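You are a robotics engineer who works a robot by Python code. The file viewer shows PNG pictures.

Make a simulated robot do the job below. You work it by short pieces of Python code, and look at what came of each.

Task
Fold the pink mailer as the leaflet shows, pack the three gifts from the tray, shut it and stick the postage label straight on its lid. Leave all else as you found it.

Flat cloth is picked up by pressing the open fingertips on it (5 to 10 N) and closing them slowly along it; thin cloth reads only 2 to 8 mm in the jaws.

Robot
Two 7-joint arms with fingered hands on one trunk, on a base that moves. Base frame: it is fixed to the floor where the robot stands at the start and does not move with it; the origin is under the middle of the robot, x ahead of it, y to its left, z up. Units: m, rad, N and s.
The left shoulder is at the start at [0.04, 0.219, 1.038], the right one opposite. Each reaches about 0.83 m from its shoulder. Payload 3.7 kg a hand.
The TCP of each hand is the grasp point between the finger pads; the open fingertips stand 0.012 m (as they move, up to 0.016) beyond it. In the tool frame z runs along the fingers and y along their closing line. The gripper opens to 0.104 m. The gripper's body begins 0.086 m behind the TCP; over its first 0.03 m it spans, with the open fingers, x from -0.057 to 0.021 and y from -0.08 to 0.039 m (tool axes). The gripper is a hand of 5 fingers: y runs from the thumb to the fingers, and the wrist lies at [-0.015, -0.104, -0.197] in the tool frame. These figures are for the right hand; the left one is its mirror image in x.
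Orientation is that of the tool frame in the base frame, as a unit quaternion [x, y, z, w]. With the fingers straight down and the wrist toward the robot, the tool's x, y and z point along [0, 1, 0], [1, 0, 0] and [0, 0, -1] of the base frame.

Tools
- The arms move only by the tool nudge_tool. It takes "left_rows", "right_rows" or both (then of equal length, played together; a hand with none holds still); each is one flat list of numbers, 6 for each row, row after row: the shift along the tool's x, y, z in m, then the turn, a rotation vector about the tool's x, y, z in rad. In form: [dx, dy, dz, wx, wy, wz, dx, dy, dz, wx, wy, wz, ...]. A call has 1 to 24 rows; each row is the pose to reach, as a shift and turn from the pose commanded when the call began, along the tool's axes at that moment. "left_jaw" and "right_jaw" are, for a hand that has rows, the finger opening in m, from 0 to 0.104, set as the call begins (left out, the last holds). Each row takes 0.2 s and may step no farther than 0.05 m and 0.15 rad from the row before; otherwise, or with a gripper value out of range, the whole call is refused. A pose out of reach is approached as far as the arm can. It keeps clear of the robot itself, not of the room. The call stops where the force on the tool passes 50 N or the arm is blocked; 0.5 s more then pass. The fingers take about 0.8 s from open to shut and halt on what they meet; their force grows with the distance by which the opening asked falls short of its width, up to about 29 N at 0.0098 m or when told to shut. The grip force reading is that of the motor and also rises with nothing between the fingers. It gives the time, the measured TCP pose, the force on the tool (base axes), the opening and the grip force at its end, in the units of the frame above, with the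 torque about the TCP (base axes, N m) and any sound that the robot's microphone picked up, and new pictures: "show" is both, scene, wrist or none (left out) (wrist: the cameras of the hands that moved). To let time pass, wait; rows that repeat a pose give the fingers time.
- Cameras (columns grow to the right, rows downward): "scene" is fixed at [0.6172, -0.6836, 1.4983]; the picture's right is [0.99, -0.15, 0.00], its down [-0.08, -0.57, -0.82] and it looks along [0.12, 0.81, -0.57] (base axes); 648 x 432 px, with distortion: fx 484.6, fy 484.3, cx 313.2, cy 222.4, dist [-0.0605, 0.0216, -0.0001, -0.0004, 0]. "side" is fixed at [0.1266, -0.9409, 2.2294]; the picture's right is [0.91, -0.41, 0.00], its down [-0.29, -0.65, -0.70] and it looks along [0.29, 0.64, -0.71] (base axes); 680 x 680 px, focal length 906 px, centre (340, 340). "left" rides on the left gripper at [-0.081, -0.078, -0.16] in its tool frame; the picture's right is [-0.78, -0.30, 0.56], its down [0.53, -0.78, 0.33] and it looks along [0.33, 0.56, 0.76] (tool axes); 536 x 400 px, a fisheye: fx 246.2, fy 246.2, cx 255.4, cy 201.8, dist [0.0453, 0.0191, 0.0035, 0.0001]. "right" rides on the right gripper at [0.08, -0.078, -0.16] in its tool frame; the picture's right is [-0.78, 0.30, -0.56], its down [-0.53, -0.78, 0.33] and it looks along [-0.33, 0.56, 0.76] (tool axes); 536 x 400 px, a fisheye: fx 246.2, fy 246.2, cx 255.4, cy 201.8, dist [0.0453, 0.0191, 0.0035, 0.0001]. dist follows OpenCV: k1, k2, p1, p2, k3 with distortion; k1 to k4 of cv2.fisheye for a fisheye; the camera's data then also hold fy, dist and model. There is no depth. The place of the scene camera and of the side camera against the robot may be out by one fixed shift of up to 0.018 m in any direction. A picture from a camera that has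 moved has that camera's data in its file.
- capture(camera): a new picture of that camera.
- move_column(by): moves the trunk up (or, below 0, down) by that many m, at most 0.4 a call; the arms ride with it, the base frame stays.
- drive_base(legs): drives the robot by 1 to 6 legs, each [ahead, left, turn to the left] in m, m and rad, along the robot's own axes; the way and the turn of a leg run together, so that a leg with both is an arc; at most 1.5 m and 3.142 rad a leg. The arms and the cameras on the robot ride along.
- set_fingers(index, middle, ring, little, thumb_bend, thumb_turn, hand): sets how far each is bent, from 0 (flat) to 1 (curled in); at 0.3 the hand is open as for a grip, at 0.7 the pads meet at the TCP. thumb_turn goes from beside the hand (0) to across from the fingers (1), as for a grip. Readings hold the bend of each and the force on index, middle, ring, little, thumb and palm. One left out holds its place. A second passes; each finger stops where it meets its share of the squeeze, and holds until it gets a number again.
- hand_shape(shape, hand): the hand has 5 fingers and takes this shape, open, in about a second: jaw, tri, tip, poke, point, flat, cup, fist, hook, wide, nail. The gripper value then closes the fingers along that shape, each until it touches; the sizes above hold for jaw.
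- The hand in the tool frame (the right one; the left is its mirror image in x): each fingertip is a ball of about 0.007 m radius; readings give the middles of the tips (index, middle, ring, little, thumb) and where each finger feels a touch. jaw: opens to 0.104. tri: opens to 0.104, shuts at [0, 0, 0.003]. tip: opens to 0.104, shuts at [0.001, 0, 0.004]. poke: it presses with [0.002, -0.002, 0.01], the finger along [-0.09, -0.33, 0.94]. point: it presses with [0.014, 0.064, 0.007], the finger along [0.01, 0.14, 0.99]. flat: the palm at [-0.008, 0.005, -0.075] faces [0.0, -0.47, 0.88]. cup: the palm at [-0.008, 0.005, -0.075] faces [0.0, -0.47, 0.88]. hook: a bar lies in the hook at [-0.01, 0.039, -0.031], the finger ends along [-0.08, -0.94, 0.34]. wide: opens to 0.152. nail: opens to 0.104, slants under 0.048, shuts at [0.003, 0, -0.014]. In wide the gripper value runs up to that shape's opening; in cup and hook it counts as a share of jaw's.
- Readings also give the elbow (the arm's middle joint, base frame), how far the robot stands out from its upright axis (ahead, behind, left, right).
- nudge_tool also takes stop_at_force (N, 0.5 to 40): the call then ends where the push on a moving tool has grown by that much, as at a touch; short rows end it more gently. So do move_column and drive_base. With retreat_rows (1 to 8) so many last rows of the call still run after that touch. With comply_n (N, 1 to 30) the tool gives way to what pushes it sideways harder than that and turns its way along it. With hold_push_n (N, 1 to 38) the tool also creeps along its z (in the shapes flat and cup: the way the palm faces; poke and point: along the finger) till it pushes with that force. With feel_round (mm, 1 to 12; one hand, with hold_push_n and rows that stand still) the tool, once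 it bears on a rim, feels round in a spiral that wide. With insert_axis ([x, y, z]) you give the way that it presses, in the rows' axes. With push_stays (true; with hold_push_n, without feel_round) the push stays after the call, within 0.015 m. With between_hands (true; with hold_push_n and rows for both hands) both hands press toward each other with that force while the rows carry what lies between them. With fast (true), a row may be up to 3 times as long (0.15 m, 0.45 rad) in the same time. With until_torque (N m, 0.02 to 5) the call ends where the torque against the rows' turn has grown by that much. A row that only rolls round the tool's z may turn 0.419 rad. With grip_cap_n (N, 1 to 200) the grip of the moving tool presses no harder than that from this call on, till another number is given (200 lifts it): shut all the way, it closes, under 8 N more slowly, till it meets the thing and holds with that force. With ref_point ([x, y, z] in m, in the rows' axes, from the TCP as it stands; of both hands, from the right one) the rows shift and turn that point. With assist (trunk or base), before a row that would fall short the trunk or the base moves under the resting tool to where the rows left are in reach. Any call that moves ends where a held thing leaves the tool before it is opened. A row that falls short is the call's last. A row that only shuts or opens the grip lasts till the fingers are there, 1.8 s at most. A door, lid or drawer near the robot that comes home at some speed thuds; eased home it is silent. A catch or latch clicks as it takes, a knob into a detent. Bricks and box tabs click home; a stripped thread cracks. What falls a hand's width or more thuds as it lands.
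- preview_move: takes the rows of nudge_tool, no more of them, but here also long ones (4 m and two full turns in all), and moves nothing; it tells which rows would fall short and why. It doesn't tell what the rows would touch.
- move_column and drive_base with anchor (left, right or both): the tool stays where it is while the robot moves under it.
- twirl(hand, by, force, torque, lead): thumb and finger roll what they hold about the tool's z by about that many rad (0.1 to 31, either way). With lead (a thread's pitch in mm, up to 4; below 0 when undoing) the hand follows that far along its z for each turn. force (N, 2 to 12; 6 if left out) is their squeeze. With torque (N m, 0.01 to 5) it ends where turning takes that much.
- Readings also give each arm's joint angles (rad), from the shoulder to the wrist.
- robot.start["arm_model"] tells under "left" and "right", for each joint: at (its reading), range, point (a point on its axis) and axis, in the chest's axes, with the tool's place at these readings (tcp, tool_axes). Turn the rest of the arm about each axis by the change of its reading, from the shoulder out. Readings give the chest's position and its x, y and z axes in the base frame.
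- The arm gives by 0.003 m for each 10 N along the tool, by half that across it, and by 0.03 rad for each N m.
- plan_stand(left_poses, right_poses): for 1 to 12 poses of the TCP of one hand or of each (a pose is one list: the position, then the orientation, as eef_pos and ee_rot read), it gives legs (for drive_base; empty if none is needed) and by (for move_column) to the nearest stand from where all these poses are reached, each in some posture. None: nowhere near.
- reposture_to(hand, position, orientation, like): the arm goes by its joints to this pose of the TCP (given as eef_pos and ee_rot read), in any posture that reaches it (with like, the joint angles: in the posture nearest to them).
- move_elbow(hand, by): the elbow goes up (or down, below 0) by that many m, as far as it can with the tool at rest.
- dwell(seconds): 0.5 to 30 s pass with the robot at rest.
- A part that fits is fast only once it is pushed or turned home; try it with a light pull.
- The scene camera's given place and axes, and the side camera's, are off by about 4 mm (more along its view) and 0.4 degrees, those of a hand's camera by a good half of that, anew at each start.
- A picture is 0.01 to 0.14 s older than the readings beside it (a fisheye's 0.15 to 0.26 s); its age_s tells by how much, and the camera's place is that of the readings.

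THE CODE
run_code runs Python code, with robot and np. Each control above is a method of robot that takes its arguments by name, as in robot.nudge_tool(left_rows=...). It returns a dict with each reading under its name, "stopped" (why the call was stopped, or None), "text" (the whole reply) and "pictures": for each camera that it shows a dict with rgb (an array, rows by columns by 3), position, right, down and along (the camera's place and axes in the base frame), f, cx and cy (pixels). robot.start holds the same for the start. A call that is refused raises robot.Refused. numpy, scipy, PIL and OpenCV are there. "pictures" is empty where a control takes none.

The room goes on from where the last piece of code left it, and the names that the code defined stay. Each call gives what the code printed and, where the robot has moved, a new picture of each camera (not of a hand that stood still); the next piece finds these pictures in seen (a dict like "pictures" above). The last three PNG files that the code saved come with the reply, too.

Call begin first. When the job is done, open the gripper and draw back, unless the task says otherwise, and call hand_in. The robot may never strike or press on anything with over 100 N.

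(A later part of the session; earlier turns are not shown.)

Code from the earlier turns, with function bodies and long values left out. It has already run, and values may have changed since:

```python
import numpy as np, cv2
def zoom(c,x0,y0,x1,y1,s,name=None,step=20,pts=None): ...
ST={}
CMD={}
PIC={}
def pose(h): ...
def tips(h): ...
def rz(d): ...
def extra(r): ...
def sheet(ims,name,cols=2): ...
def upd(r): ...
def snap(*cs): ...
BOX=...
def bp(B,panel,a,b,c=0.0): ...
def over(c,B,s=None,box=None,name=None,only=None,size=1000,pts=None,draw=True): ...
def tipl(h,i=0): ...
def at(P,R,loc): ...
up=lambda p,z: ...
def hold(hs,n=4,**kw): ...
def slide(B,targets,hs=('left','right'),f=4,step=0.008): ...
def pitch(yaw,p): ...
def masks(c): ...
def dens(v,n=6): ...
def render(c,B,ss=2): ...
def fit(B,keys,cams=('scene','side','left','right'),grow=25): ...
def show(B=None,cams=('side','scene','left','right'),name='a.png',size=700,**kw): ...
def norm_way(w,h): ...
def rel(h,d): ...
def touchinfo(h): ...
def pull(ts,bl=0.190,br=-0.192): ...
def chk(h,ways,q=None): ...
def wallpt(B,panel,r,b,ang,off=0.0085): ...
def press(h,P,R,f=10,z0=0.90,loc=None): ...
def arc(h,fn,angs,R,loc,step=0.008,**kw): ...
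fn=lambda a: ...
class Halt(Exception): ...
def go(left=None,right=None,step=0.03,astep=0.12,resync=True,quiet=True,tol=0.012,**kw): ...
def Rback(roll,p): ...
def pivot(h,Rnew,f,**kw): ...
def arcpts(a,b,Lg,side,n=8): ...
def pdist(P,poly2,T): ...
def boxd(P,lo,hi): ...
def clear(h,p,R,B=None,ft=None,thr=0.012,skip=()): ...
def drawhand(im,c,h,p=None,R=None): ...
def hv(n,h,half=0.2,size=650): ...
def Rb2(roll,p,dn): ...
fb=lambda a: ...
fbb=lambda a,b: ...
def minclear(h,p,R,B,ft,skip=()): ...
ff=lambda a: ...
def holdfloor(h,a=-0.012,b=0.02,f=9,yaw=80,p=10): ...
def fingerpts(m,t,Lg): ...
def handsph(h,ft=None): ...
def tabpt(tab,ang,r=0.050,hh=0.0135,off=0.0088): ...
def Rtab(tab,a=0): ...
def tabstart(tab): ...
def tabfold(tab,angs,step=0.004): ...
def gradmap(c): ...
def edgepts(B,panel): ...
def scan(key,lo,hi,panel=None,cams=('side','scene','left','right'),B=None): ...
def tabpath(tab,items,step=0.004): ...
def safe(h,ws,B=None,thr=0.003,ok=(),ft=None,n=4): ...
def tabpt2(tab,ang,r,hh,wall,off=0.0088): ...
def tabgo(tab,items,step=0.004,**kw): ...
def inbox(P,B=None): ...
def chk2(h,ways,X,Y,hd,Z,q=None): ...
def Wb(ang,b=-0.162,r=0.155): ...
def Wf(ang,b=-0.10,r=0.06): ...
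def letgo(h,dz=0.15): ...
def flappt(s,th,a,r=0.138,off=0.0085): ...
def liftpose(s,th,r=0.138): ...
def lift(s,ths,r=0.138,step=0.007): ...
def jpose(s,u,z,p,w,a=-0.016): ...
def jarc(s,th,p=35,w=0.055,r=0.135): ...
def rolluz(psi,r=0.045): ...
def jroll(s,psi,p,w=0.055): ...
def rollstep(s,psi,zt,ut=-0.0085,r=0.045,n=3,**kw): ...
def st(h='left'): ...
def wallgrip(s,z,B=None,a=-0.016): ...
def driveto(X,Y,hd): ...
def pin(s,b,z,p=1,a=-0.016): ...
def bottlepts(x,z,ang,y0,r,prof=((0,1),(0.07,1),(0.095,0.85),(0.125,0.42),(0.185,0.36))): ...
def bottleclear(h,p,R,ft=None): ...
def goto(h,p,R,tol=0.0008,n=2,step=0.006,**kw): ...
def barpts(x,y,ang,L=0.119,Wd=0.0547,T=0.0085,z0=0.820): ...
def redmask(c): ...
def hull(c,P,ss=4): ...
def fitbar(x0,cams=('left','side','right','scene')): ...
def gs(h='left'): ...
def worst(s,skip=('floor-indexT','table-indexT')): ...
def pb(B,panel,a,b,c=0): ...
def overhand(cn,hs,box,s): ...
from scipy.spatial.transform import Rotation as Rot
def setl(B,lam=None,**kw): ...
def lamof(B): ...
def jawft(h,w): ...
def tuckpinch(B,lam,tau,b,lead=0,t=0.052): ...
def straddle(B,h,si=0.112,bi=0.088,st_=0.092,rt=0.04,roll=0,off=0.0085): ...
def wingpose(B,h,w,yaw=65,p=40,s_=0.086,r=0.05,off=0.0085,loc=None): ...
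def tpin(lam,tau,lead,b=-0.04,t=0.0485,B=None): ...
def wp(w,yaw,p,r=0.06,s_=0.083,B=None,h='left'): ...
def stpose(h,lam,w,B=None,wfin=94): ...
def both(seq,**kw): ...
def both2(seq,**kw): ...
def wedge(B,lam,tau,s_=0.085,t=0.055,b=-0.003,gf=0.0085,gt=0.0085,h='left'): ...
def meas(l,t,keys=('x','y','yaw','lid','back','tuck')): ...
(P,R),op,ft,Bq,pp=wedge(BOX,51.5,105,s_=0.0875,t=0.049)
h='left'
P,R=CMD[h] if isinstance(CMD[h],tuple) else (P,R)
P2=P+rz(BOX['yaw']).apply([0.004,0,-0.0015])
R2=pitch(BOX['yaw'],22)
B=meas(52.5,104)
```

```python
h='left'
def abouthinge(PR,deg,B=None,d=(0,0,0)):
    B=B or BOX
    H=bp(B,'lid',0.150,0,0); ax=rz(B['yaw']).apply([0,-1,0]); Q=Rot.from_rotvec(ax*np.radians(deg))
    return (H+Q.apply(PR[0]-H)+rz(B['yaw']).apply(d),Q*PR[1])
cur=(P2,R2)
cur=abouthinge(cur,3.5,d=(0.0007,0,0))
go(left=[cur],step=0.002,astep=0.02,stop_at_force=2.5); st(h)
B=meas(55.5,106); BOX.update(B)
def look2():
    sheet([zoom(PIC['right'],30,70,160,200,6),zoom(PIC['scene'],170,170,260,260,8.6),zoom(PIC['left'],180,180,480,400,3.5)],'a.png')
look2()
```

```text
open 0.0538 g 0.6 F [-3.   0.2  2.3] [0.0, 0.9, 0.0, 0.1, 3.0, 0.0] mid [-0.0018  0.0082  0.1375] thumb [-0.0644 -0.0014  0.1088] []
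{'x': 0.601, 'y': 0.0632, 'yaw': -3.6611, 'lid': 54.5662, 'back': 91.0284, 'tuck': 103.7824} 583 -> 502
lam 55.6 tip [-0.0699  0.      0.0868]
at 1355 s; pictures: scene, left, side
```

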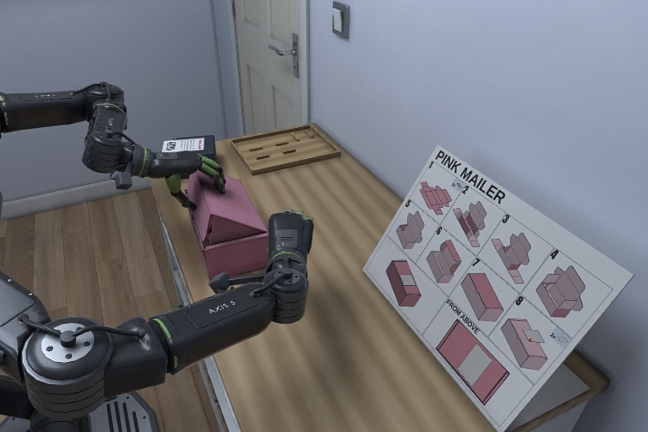

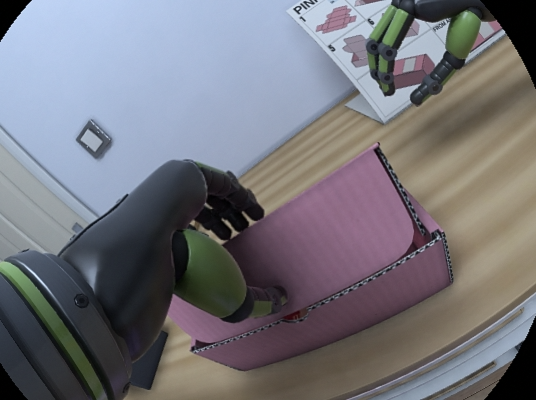

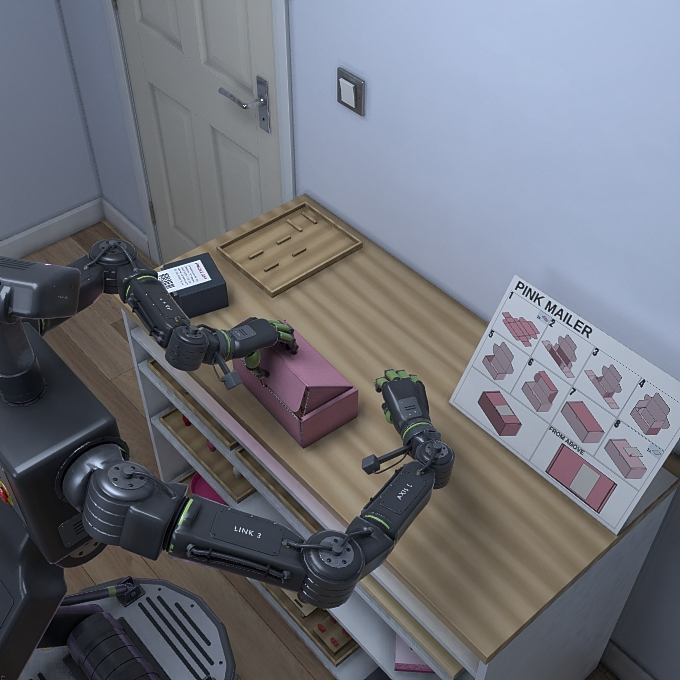

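```python
sheet([zoom(PIC['right'],30,70,160,200,6),zoom(PIC['scene'],170,170,260,260,8.6),zoom(PIC['left'],180,180,480,400,3.5)],'b.png')
print(1)
```

```text
1
at 1355 s; pictures: none, as the robot has not moved
```

```python
def look2():
    sheet([zoom(PIC['right'],30,70,160,200,6),zoom(PIC['scene'],170,170,260,260,8.6)],'a.png')
    zoom(PIC['left'],180,180,480,400,3.5,name='b.png')
look2()
```

```text
at 1355 s; pictures: a.png, b.png
```

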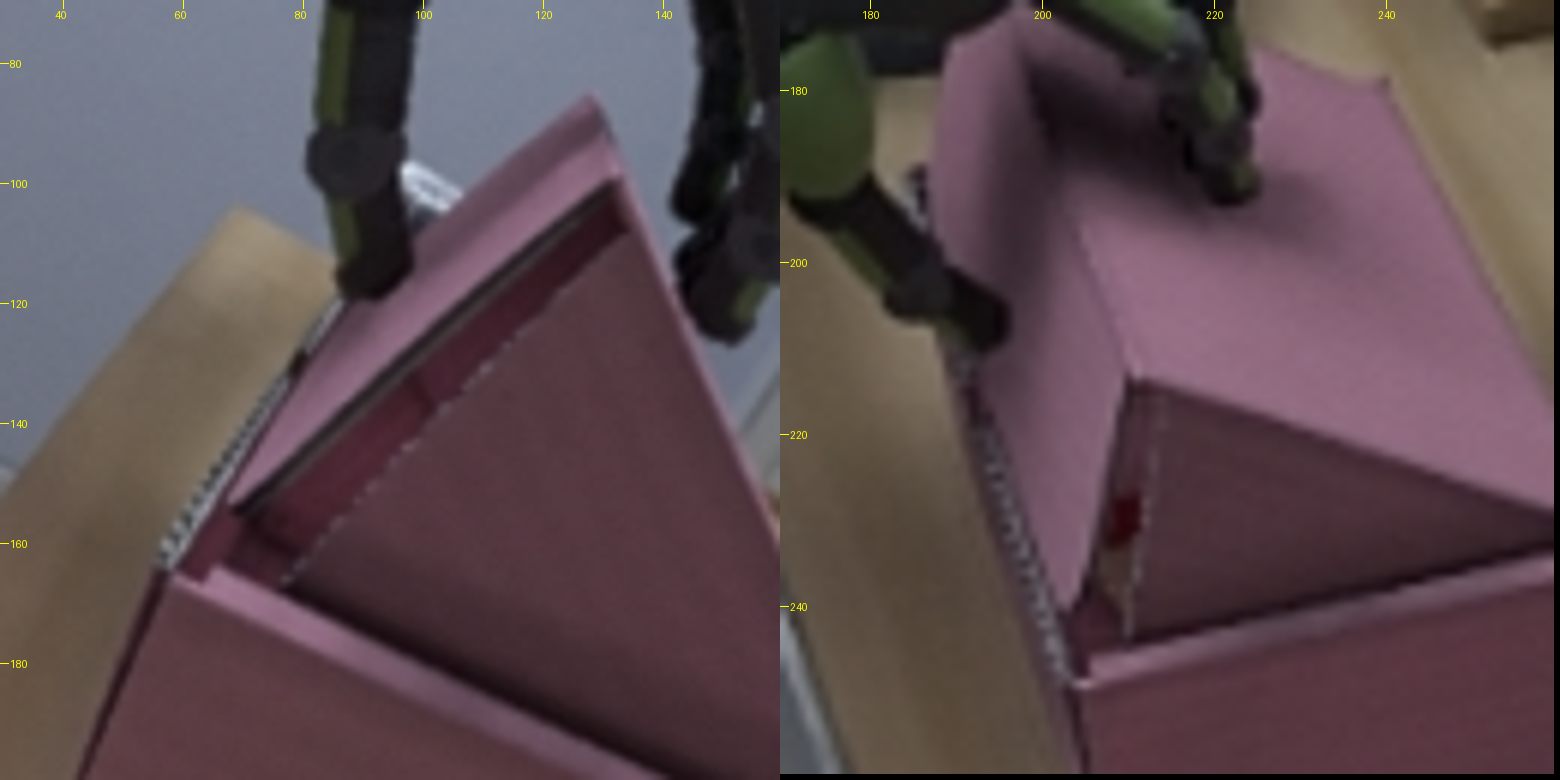

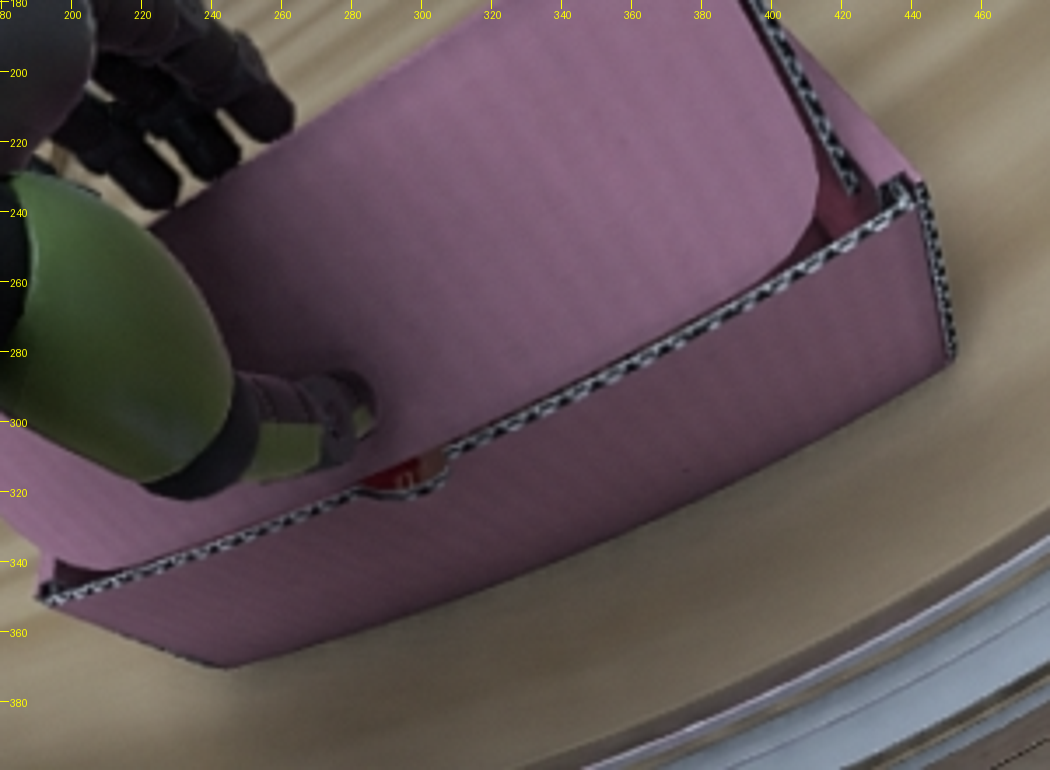

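```python
h='left'
cur=abouthinge(cur,4,d=(0.001,0,0))
go(left=[cur],step=0.0015,astep=0.02,stop_at_force=2.5); st(h)
B=meas(59.5,104); BOX.update(B)
look2()
```

```text
open 0.0544 g 0.3 F [-0.8  0.   1.9] [0.0, 0.9, 0.1, 0.1, 2.7, 0.1] mid [-0.0051  0.0098  0.1332] thumb [-0.0658 -0.0029  0.1006] []
{'x': 0.6011, 'y': 0.0631, 'yaw': -3.6527, 'lid': 57.931, 'back': 90.9575, 'tuck': 104.4054} 500 -> 468
lam 58.9 tip [-0.069   0.      0.0788]
at 1356 s; pictures: scene, left, side, a.png, b.png
```

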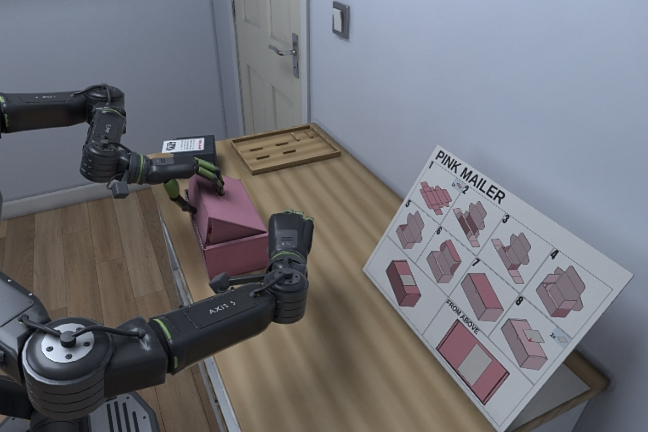

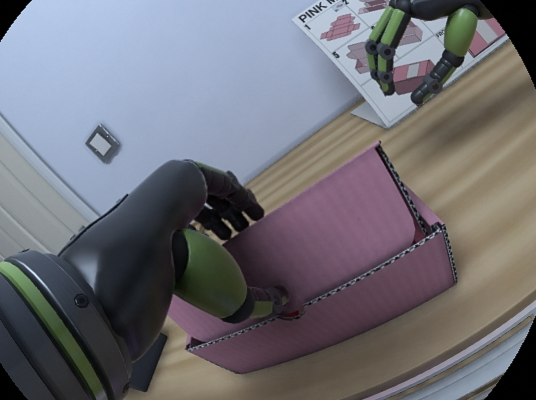

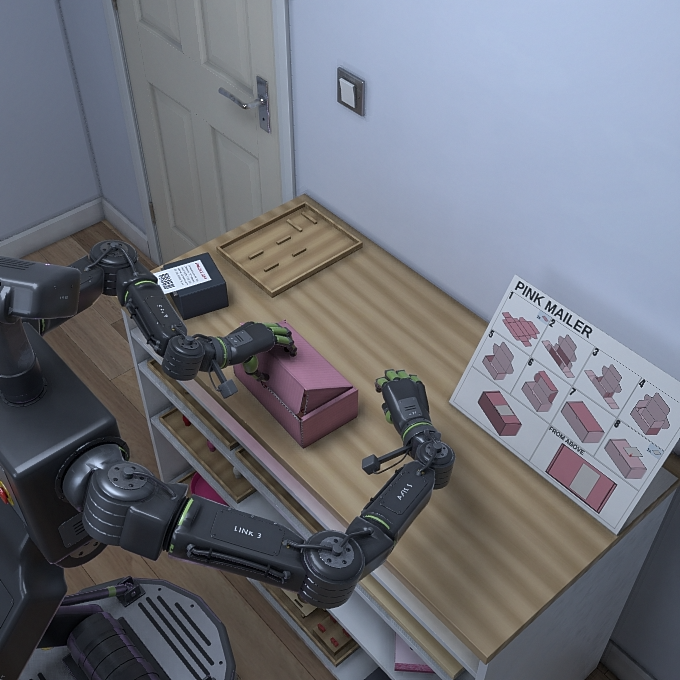

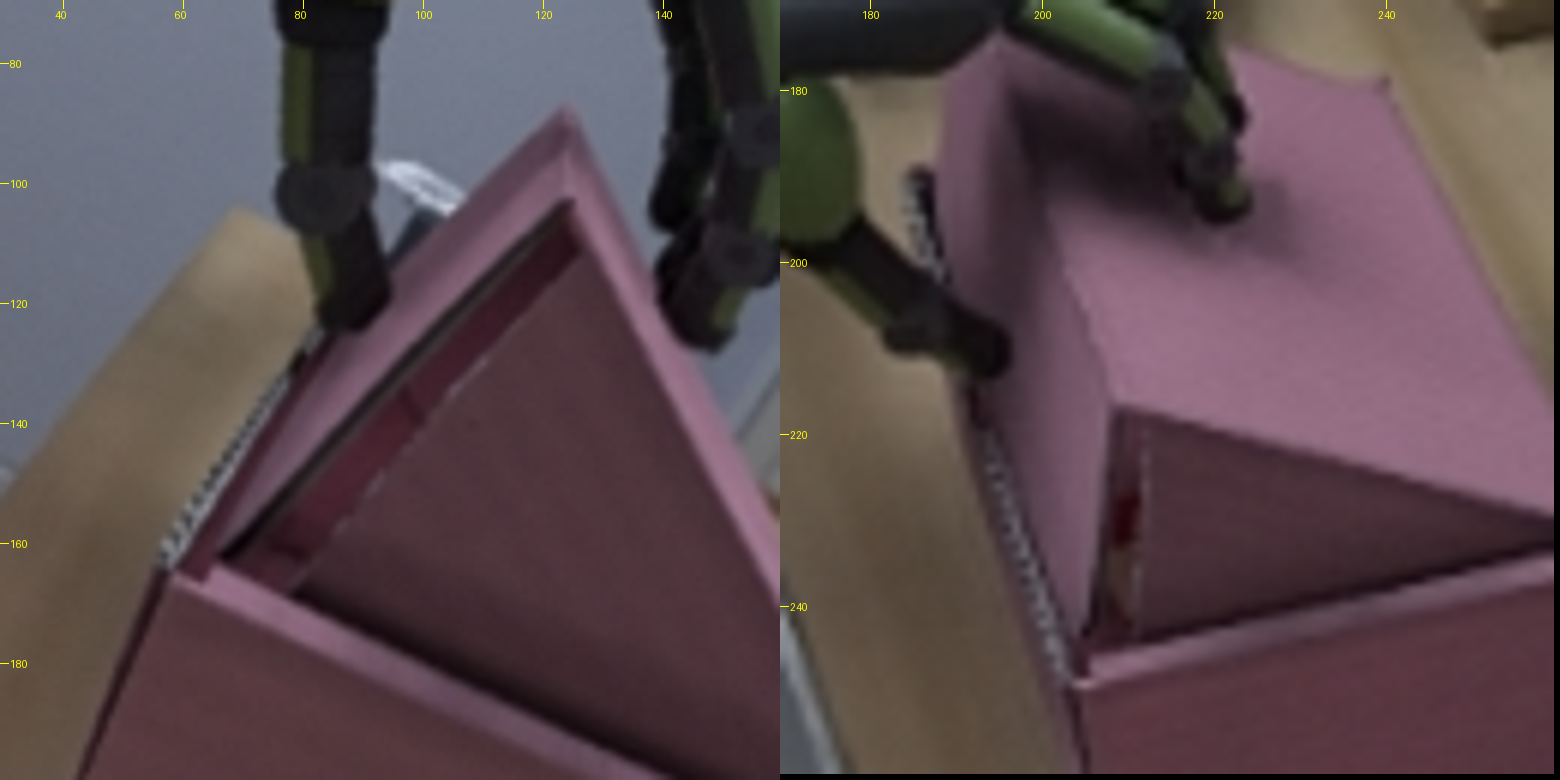

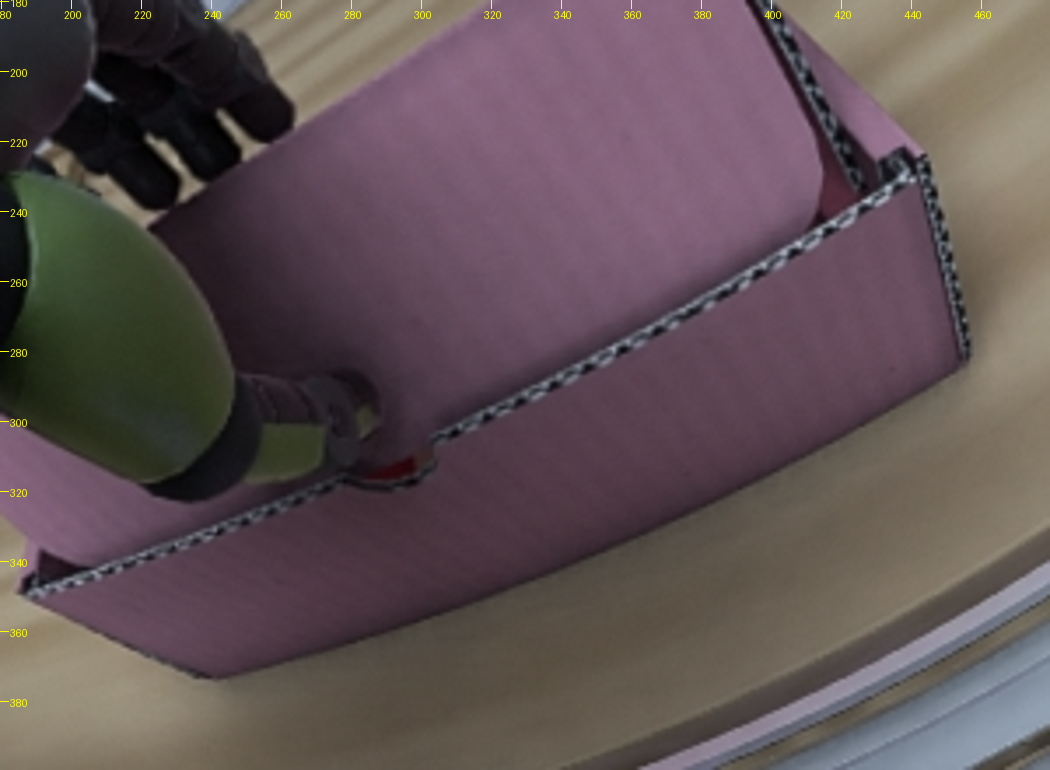

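```python
h='left'
cur=abouthinge(cur,3.2,d=(0.0005,0,0))
go(left=[cur],step=0.0015,astep=0.02,stop_at_force=3); st(h)
loc=tipl(h,1).copy(); T0=tips(h)[1]; q=inbox(T0); print(q)
def onlid(lam,p,s_=0.088,b=q[1],g=0.0082):
    return at(bp(setl(BOX,lam),'lid',0.150+s_,b,-g),pitch(BOX['yaw'],p),loc)
print(inbox(bp(setl(BOX,62),'lid',0.238,q[1],-0.0082)))
WS=[onlid(63,24),onlid(64,14),onlid(65,4),onlid(66,-4)]
chk(h,WS+[onlid(90,-4)])
go(left=WS,step=0.003,astep=0.04,stop_at_force=5); st(h)
B=meas(66,104,keys=('x','y','yaw','lid','back')); BOX.update(B)
look2()
```

```text
open 0.0544 g 0.6 F [-1.3 -1.2  2. ] [0.2, 1.1, 0.0, 0.0, 2.2, 0.0] mid [-0.0096  0.009   0.1285] thumb [-0.0682 -0.0038  0.0923] []
[-0.0096  0.009   0.1285]
[-0.0077  0.009   0.131 ]
left err 0.0001 q [ 1.37  0.37 -1.56  2.1   0.32 -1.66  1.58] elbow [0.41 0.38 1.07] wrist [0.39 0.09 1.08]
left err 0.0002 q [ 1.41  0.36 -1.46  2.03  0.56 -1.65  1.49] elbow [0.41 0.38 1.08] wrist [0.41 0.09 1.11]
left err 0.0002 q [ 1.43  0.34 -1.38  1.92  0.78 -1.65  1.4 ] elbow [0.42 0.37 1.09] wrist [0.44 0.09 1.14]
left err 0.0001 q [ 1.45  0.32 -1.34  1.81  0.93 -1.66  1.31] elbow [0.42 0.37 1.1 ] wrist [0.47 0.08 1.16]
left err 0.0000 q [ 1.39  0.34 -1.39  1.86  0.87 -1.63  1.36] elbow [0.41 0.37 1.08] wrist [0.46 0.08 1.12]
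NOTE: stopped in row 6 (left hand): the held thing left the tool; the commanded pose is now the measured one
Traceback (most recent call last):
  File "code240", line 10, in <module>
    go(left=WS,step=0.003,astep=0.04,stop_at_force=5); st(h)
    ~~^^^^^^^^^^^^^^^^^^^^^^^^^^^^^^^^^^^^^^^^^^^^^^^
  File "code40", line 17, in go
    raise Halt(r['stopped'])
Halt: stopped in row 6 (left hand): the held thing left the tool; the commanded pose is now the measured one
at 1359 s; pictures: scene, left, side
```

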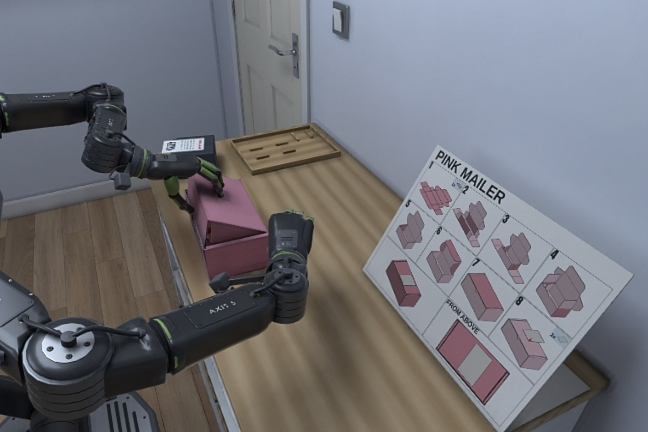

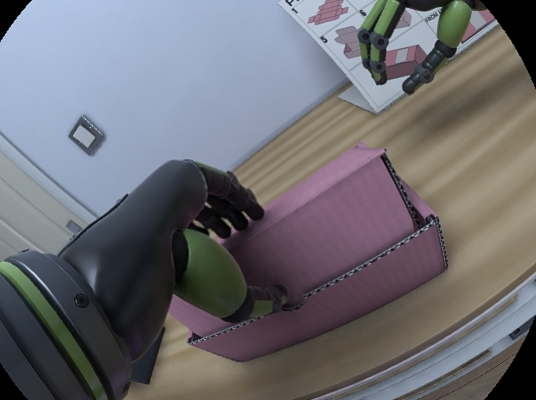

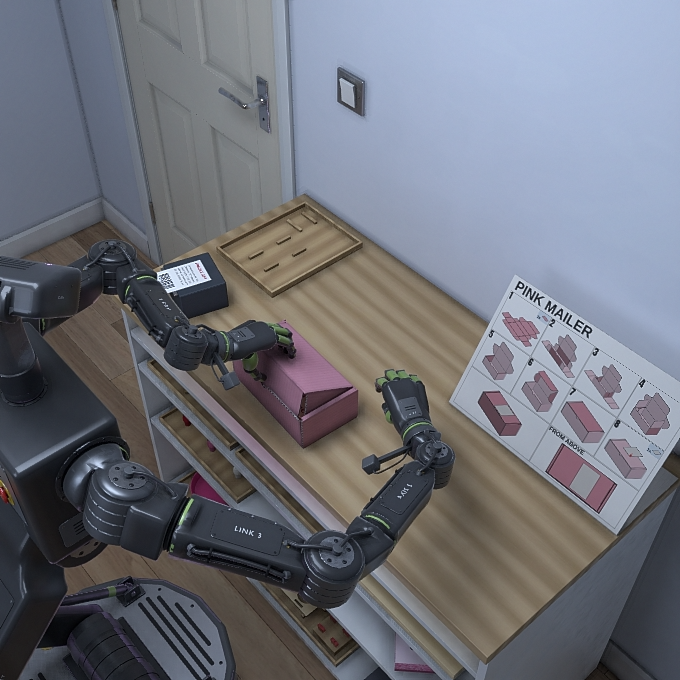

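```python
h='left'
st(h)
loc=tipl(h,1).copy()
WS=[onlid(65,14),onlid(67,4),onlid(70,-4),onlid(75,-6),onlid(80,-6)]
go(left=WS,step=0.003,astep=0.04,stop_at_force=7); st(h); extra(ST) if False else None
snap('scene','side','left','right')
B=setl(BOX,78,tuck=97)
fit(B,['x','y','yaw','lid'],cams=('scene','side','right'),grow=10); print(lamof(B))
show(B)
```

```text
open 0.0547 g 0.0 F [ 0.6 -0.2  0.3] [0.0, 0.2, 0.1, 0.1, 0.0, 0.0] mid [-0.0076  0.0097  0.1314] thumb [-0.0716 -0.001   0.1044] []
open 0.0545 g 0.1 F [-0.6  0.3  2.4] [0.0, 2.8, 0.0, 0.0, 0.1, 0.0] mid [-0.0181  0.0089  0.1052] thumb [-0.0873 -0.0018  0.1127] []
{'x': 0.6009, 'y': 0.0632, 'yaw': -3.6601, 'lid': 78.6409} 621 -> 567
79.5984017916048
at 1363 s; pictures: scene, left, side, a.png
```

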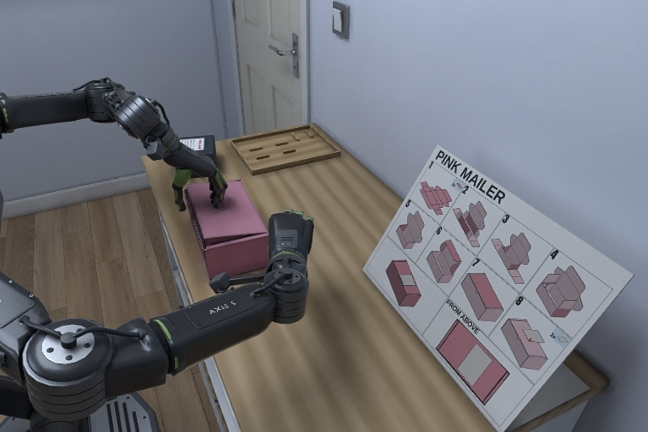

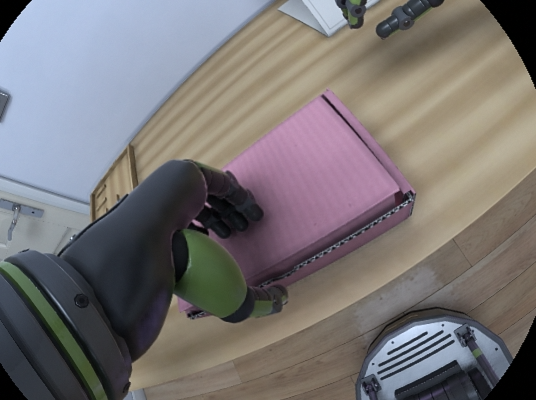

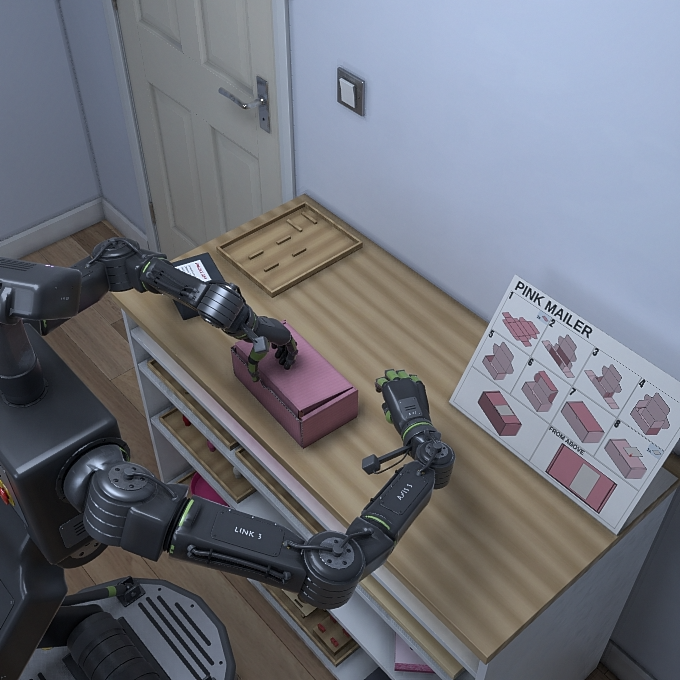

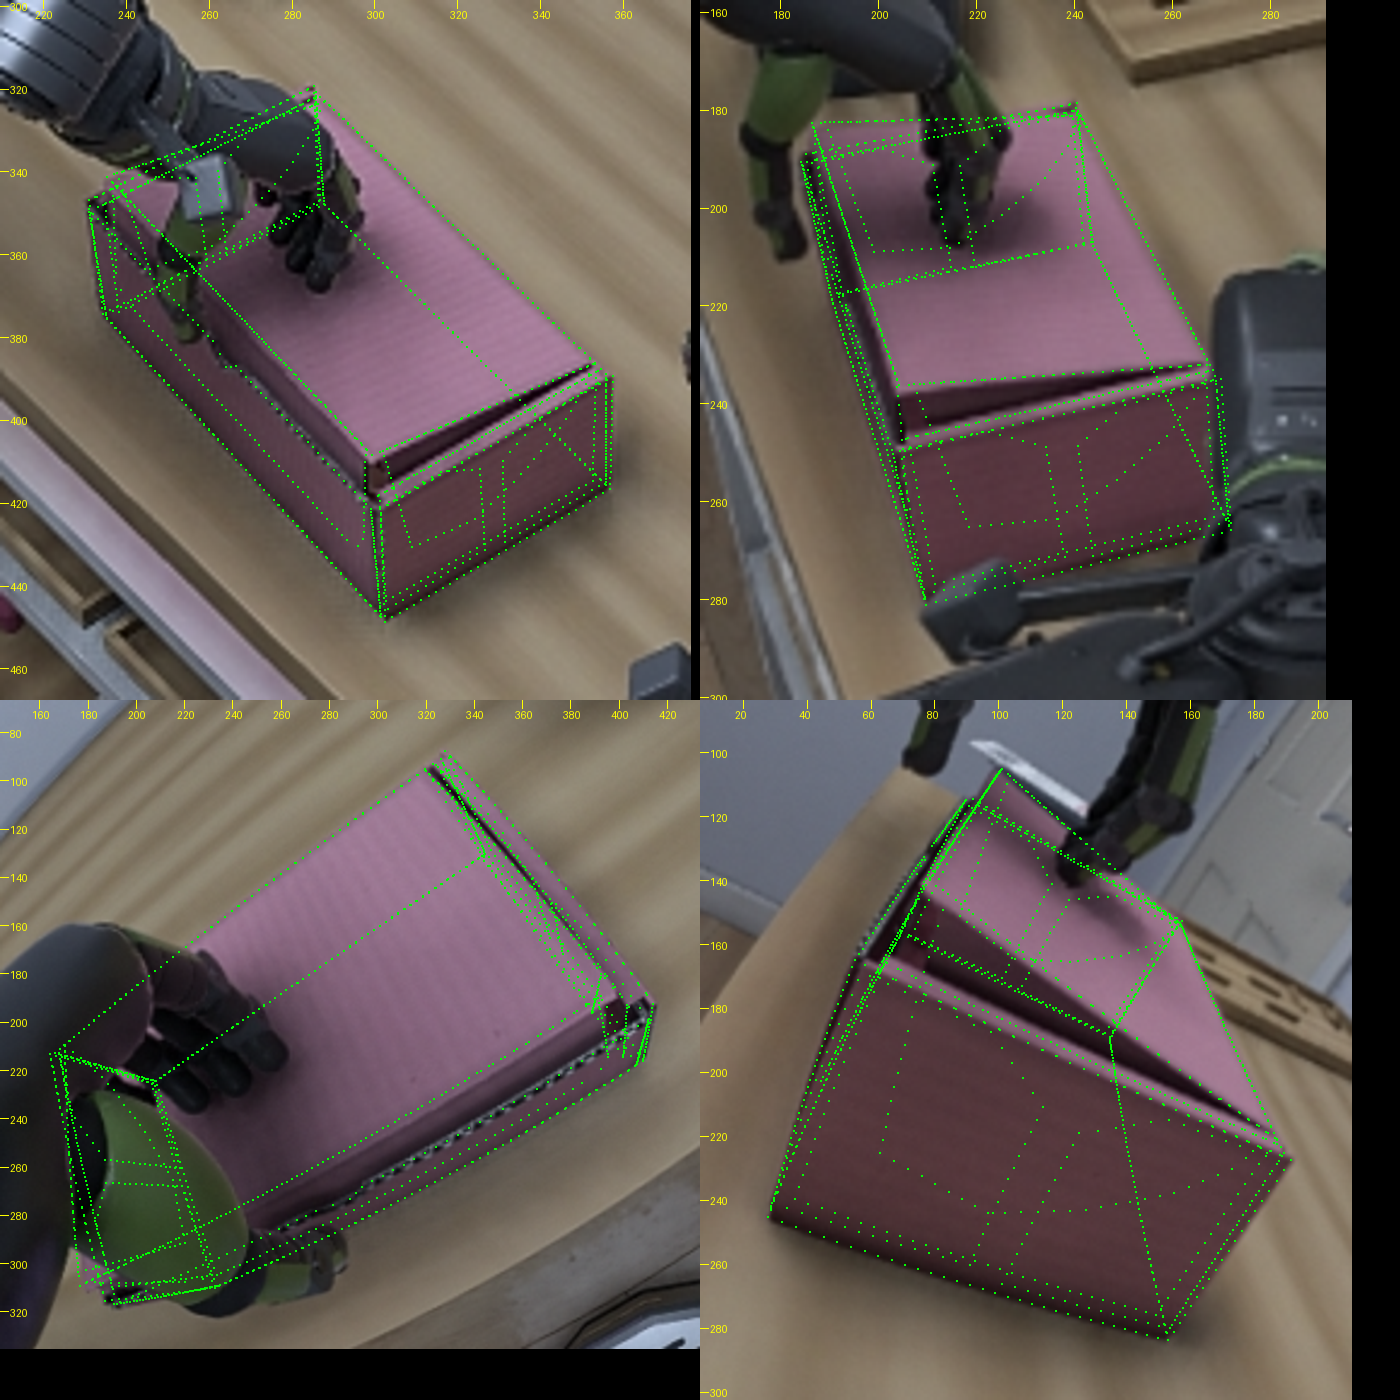

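```python
h='left'
BOX.update(B)
r=go(left=[onlid(85,-6),onlid(89,-6),onlid(91.5,-6)],step=0.002,stop_at_force=5); st(h); extra(r)
r=robot.dwell(seconds=0.6);upd(r);print(r['left_mean force'])
snap('scene','side','left','right')
B=setl(BOX,90,tuck=90)
fit(B,['x','y','yaw','lid'],cams=('scene','side','right'),grow=10); print(lamof(B))
zoom(PIC['right'],20,90,210,290,4,name='b.png')
p,R=pose(h)
r=go(left=[(p+[0,0,0.006],R),(p+[0,0,0.05],R)],step=0.004); st(h); extra(r)
r=robot.dwell(seconds=3);upd(r)
snap('scene','side','left','right')
zoom(PIC['right'],20,90,210,290,4,name='a.png');None
```

```text
open 0.0545 g 0.1 F [0.3 0.4 6.1] [1.2, 5.1, 0.1, 0.0, 0.0, 0.0] mid [-0.0217  0.0104  0.0882] thumb [-0.091  -0.0002  0.095 ] []
[0.63, 1.29, 6.54]
{'x': 0.6009, 'y': 0.0636, 'yaw': -3.5574, 'lid': 96.1} 694 -> 672
97.05750166751264
open 0.0543 g 0.0 F [ 0.6  1.1 -0.1] [0.1, 0.0, 0.0, 0.0, 0.1, 0.0] mid [-0.0214  0.01    0.1365] thumb [-0.0907 -0.0008  0.1427] []
at 1372 s; pictures: scene, left, side, b.png, a.png
```

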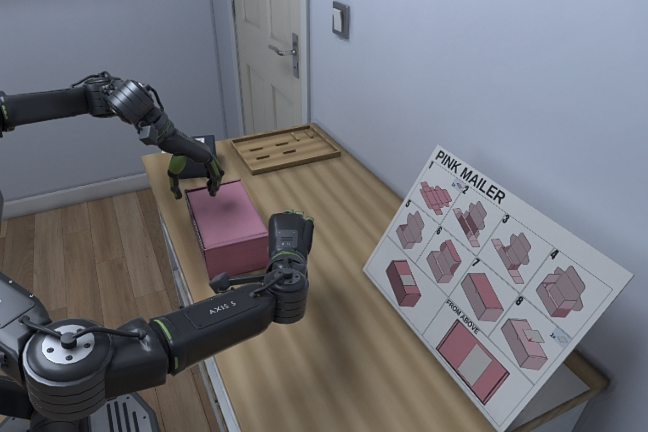

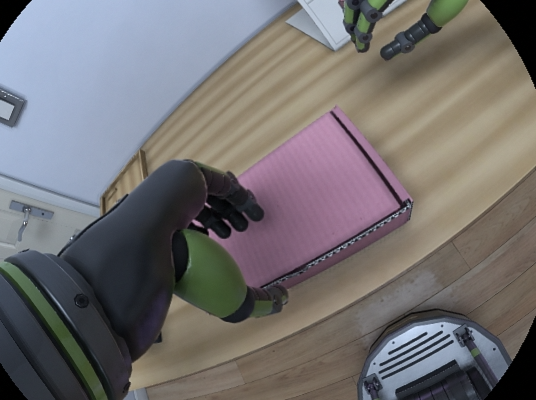

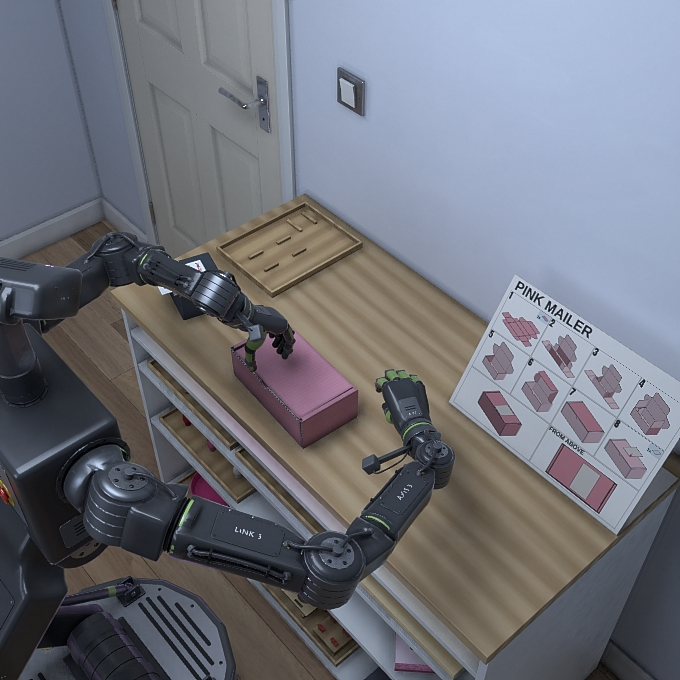

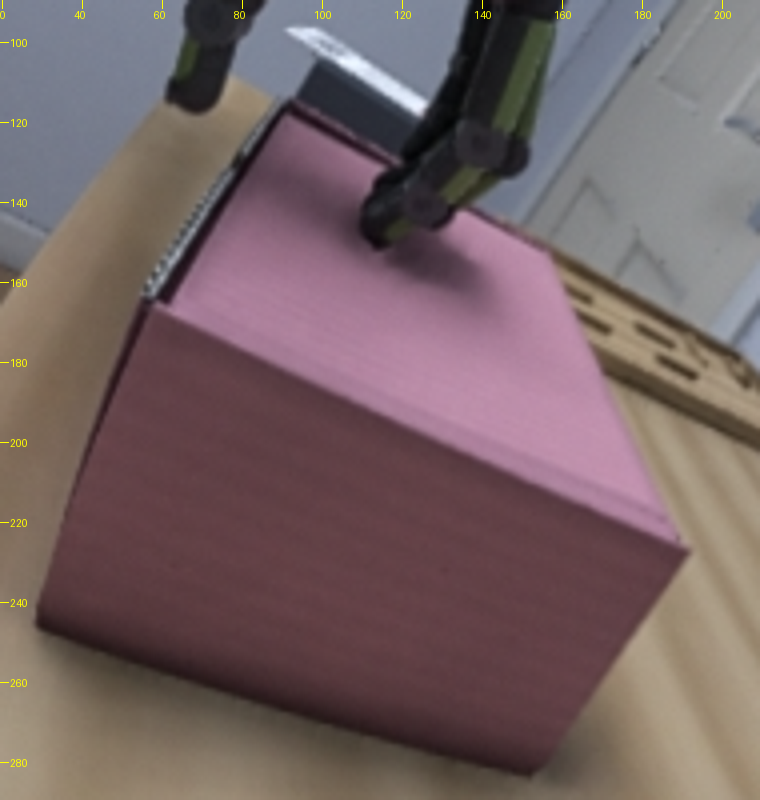

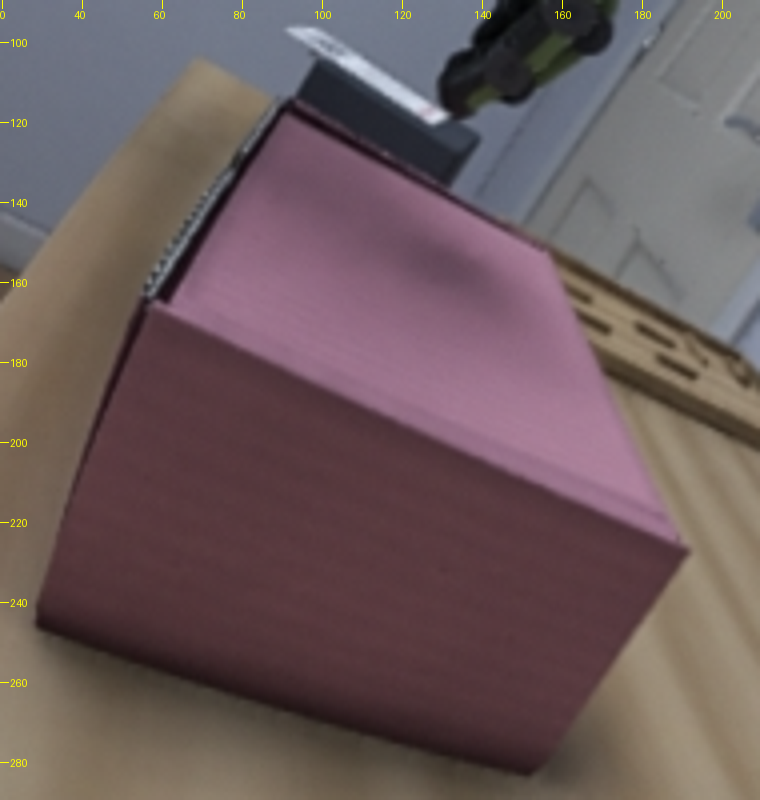

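```python
import cv2
BOX.update(x=B['x'],y=B['y'],yaw=B['yaw']); BOX.update(setl(BOX,91.5,tuck=90))
Hm=cv2.getPerspectiveTransform(np.float32([(410,737),(619,955),(517,1080),(325,855)]),np.float32([(-0.1255,0.069),(0.1255,0.069),(0.1255,-0.069),(-0.1255,-0.069)]))
print(cv2.perspectiveTransform(np.float32([[(486,833),(549,900),(472,1005),(411,935)]]),Hm))
WL=[(np.array([0.54,0.16,1.0]),pitch(-8,5)),(np.array([0.50,0.40,1.0]),pitch(-16,20))]
WR=[(np.array([0.68,-0.16,0.99]),pitch(35,40)),(np.array([0.70,-0.25,1.0]),pitch(0,40))]
chk('left',WL); chk('right',WR)
go(left=WL,right=WR,step=0.025,astep=0.08)
snap('scene','side','left','right')
zoom(PIC['left'],120,100,420,330,4,name='a.png');zoom(PIC['right'],60,60,400,380,3.4,name='b.png');None
```

```text
[[[-0.0186  0.0586]
  [ 0.0568  0.0582]
  [ 0.0603 -0.0556]
  [-0.0171 -0.0561]]]
left err 0.0001 q [ 1.45  0.67 -1.2   2.15  0.94 -1.63  1.19] elbow [0.37 0.47 1.1 ] wrist [0.42 0.19 1.19]
left err 0.0001 q [ 1.16  1.73 -1.11  2.28  1.25 -0.63  0.49] elbow [0.09 0.6  1.15] wrist [0.34 0.46 1.15]
right err 0.0002 q [ 1.7   1.13 -1.9   1.72 -0.37  0.02  1.95] elbow [ 0.27 -0.43  1.14] wrist [ 0.52 -0.29  1.07]
right err 0.0000 q [ 2.08  1.06 -2.37  1.87  0.01 -0.68  1.92] elbow [ 0.27 -0.42  1.19] wrist [ 0.49 -0.26  1.08]
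at 1377 s; pictures: scene, right, left, side, a.png, b.png
```

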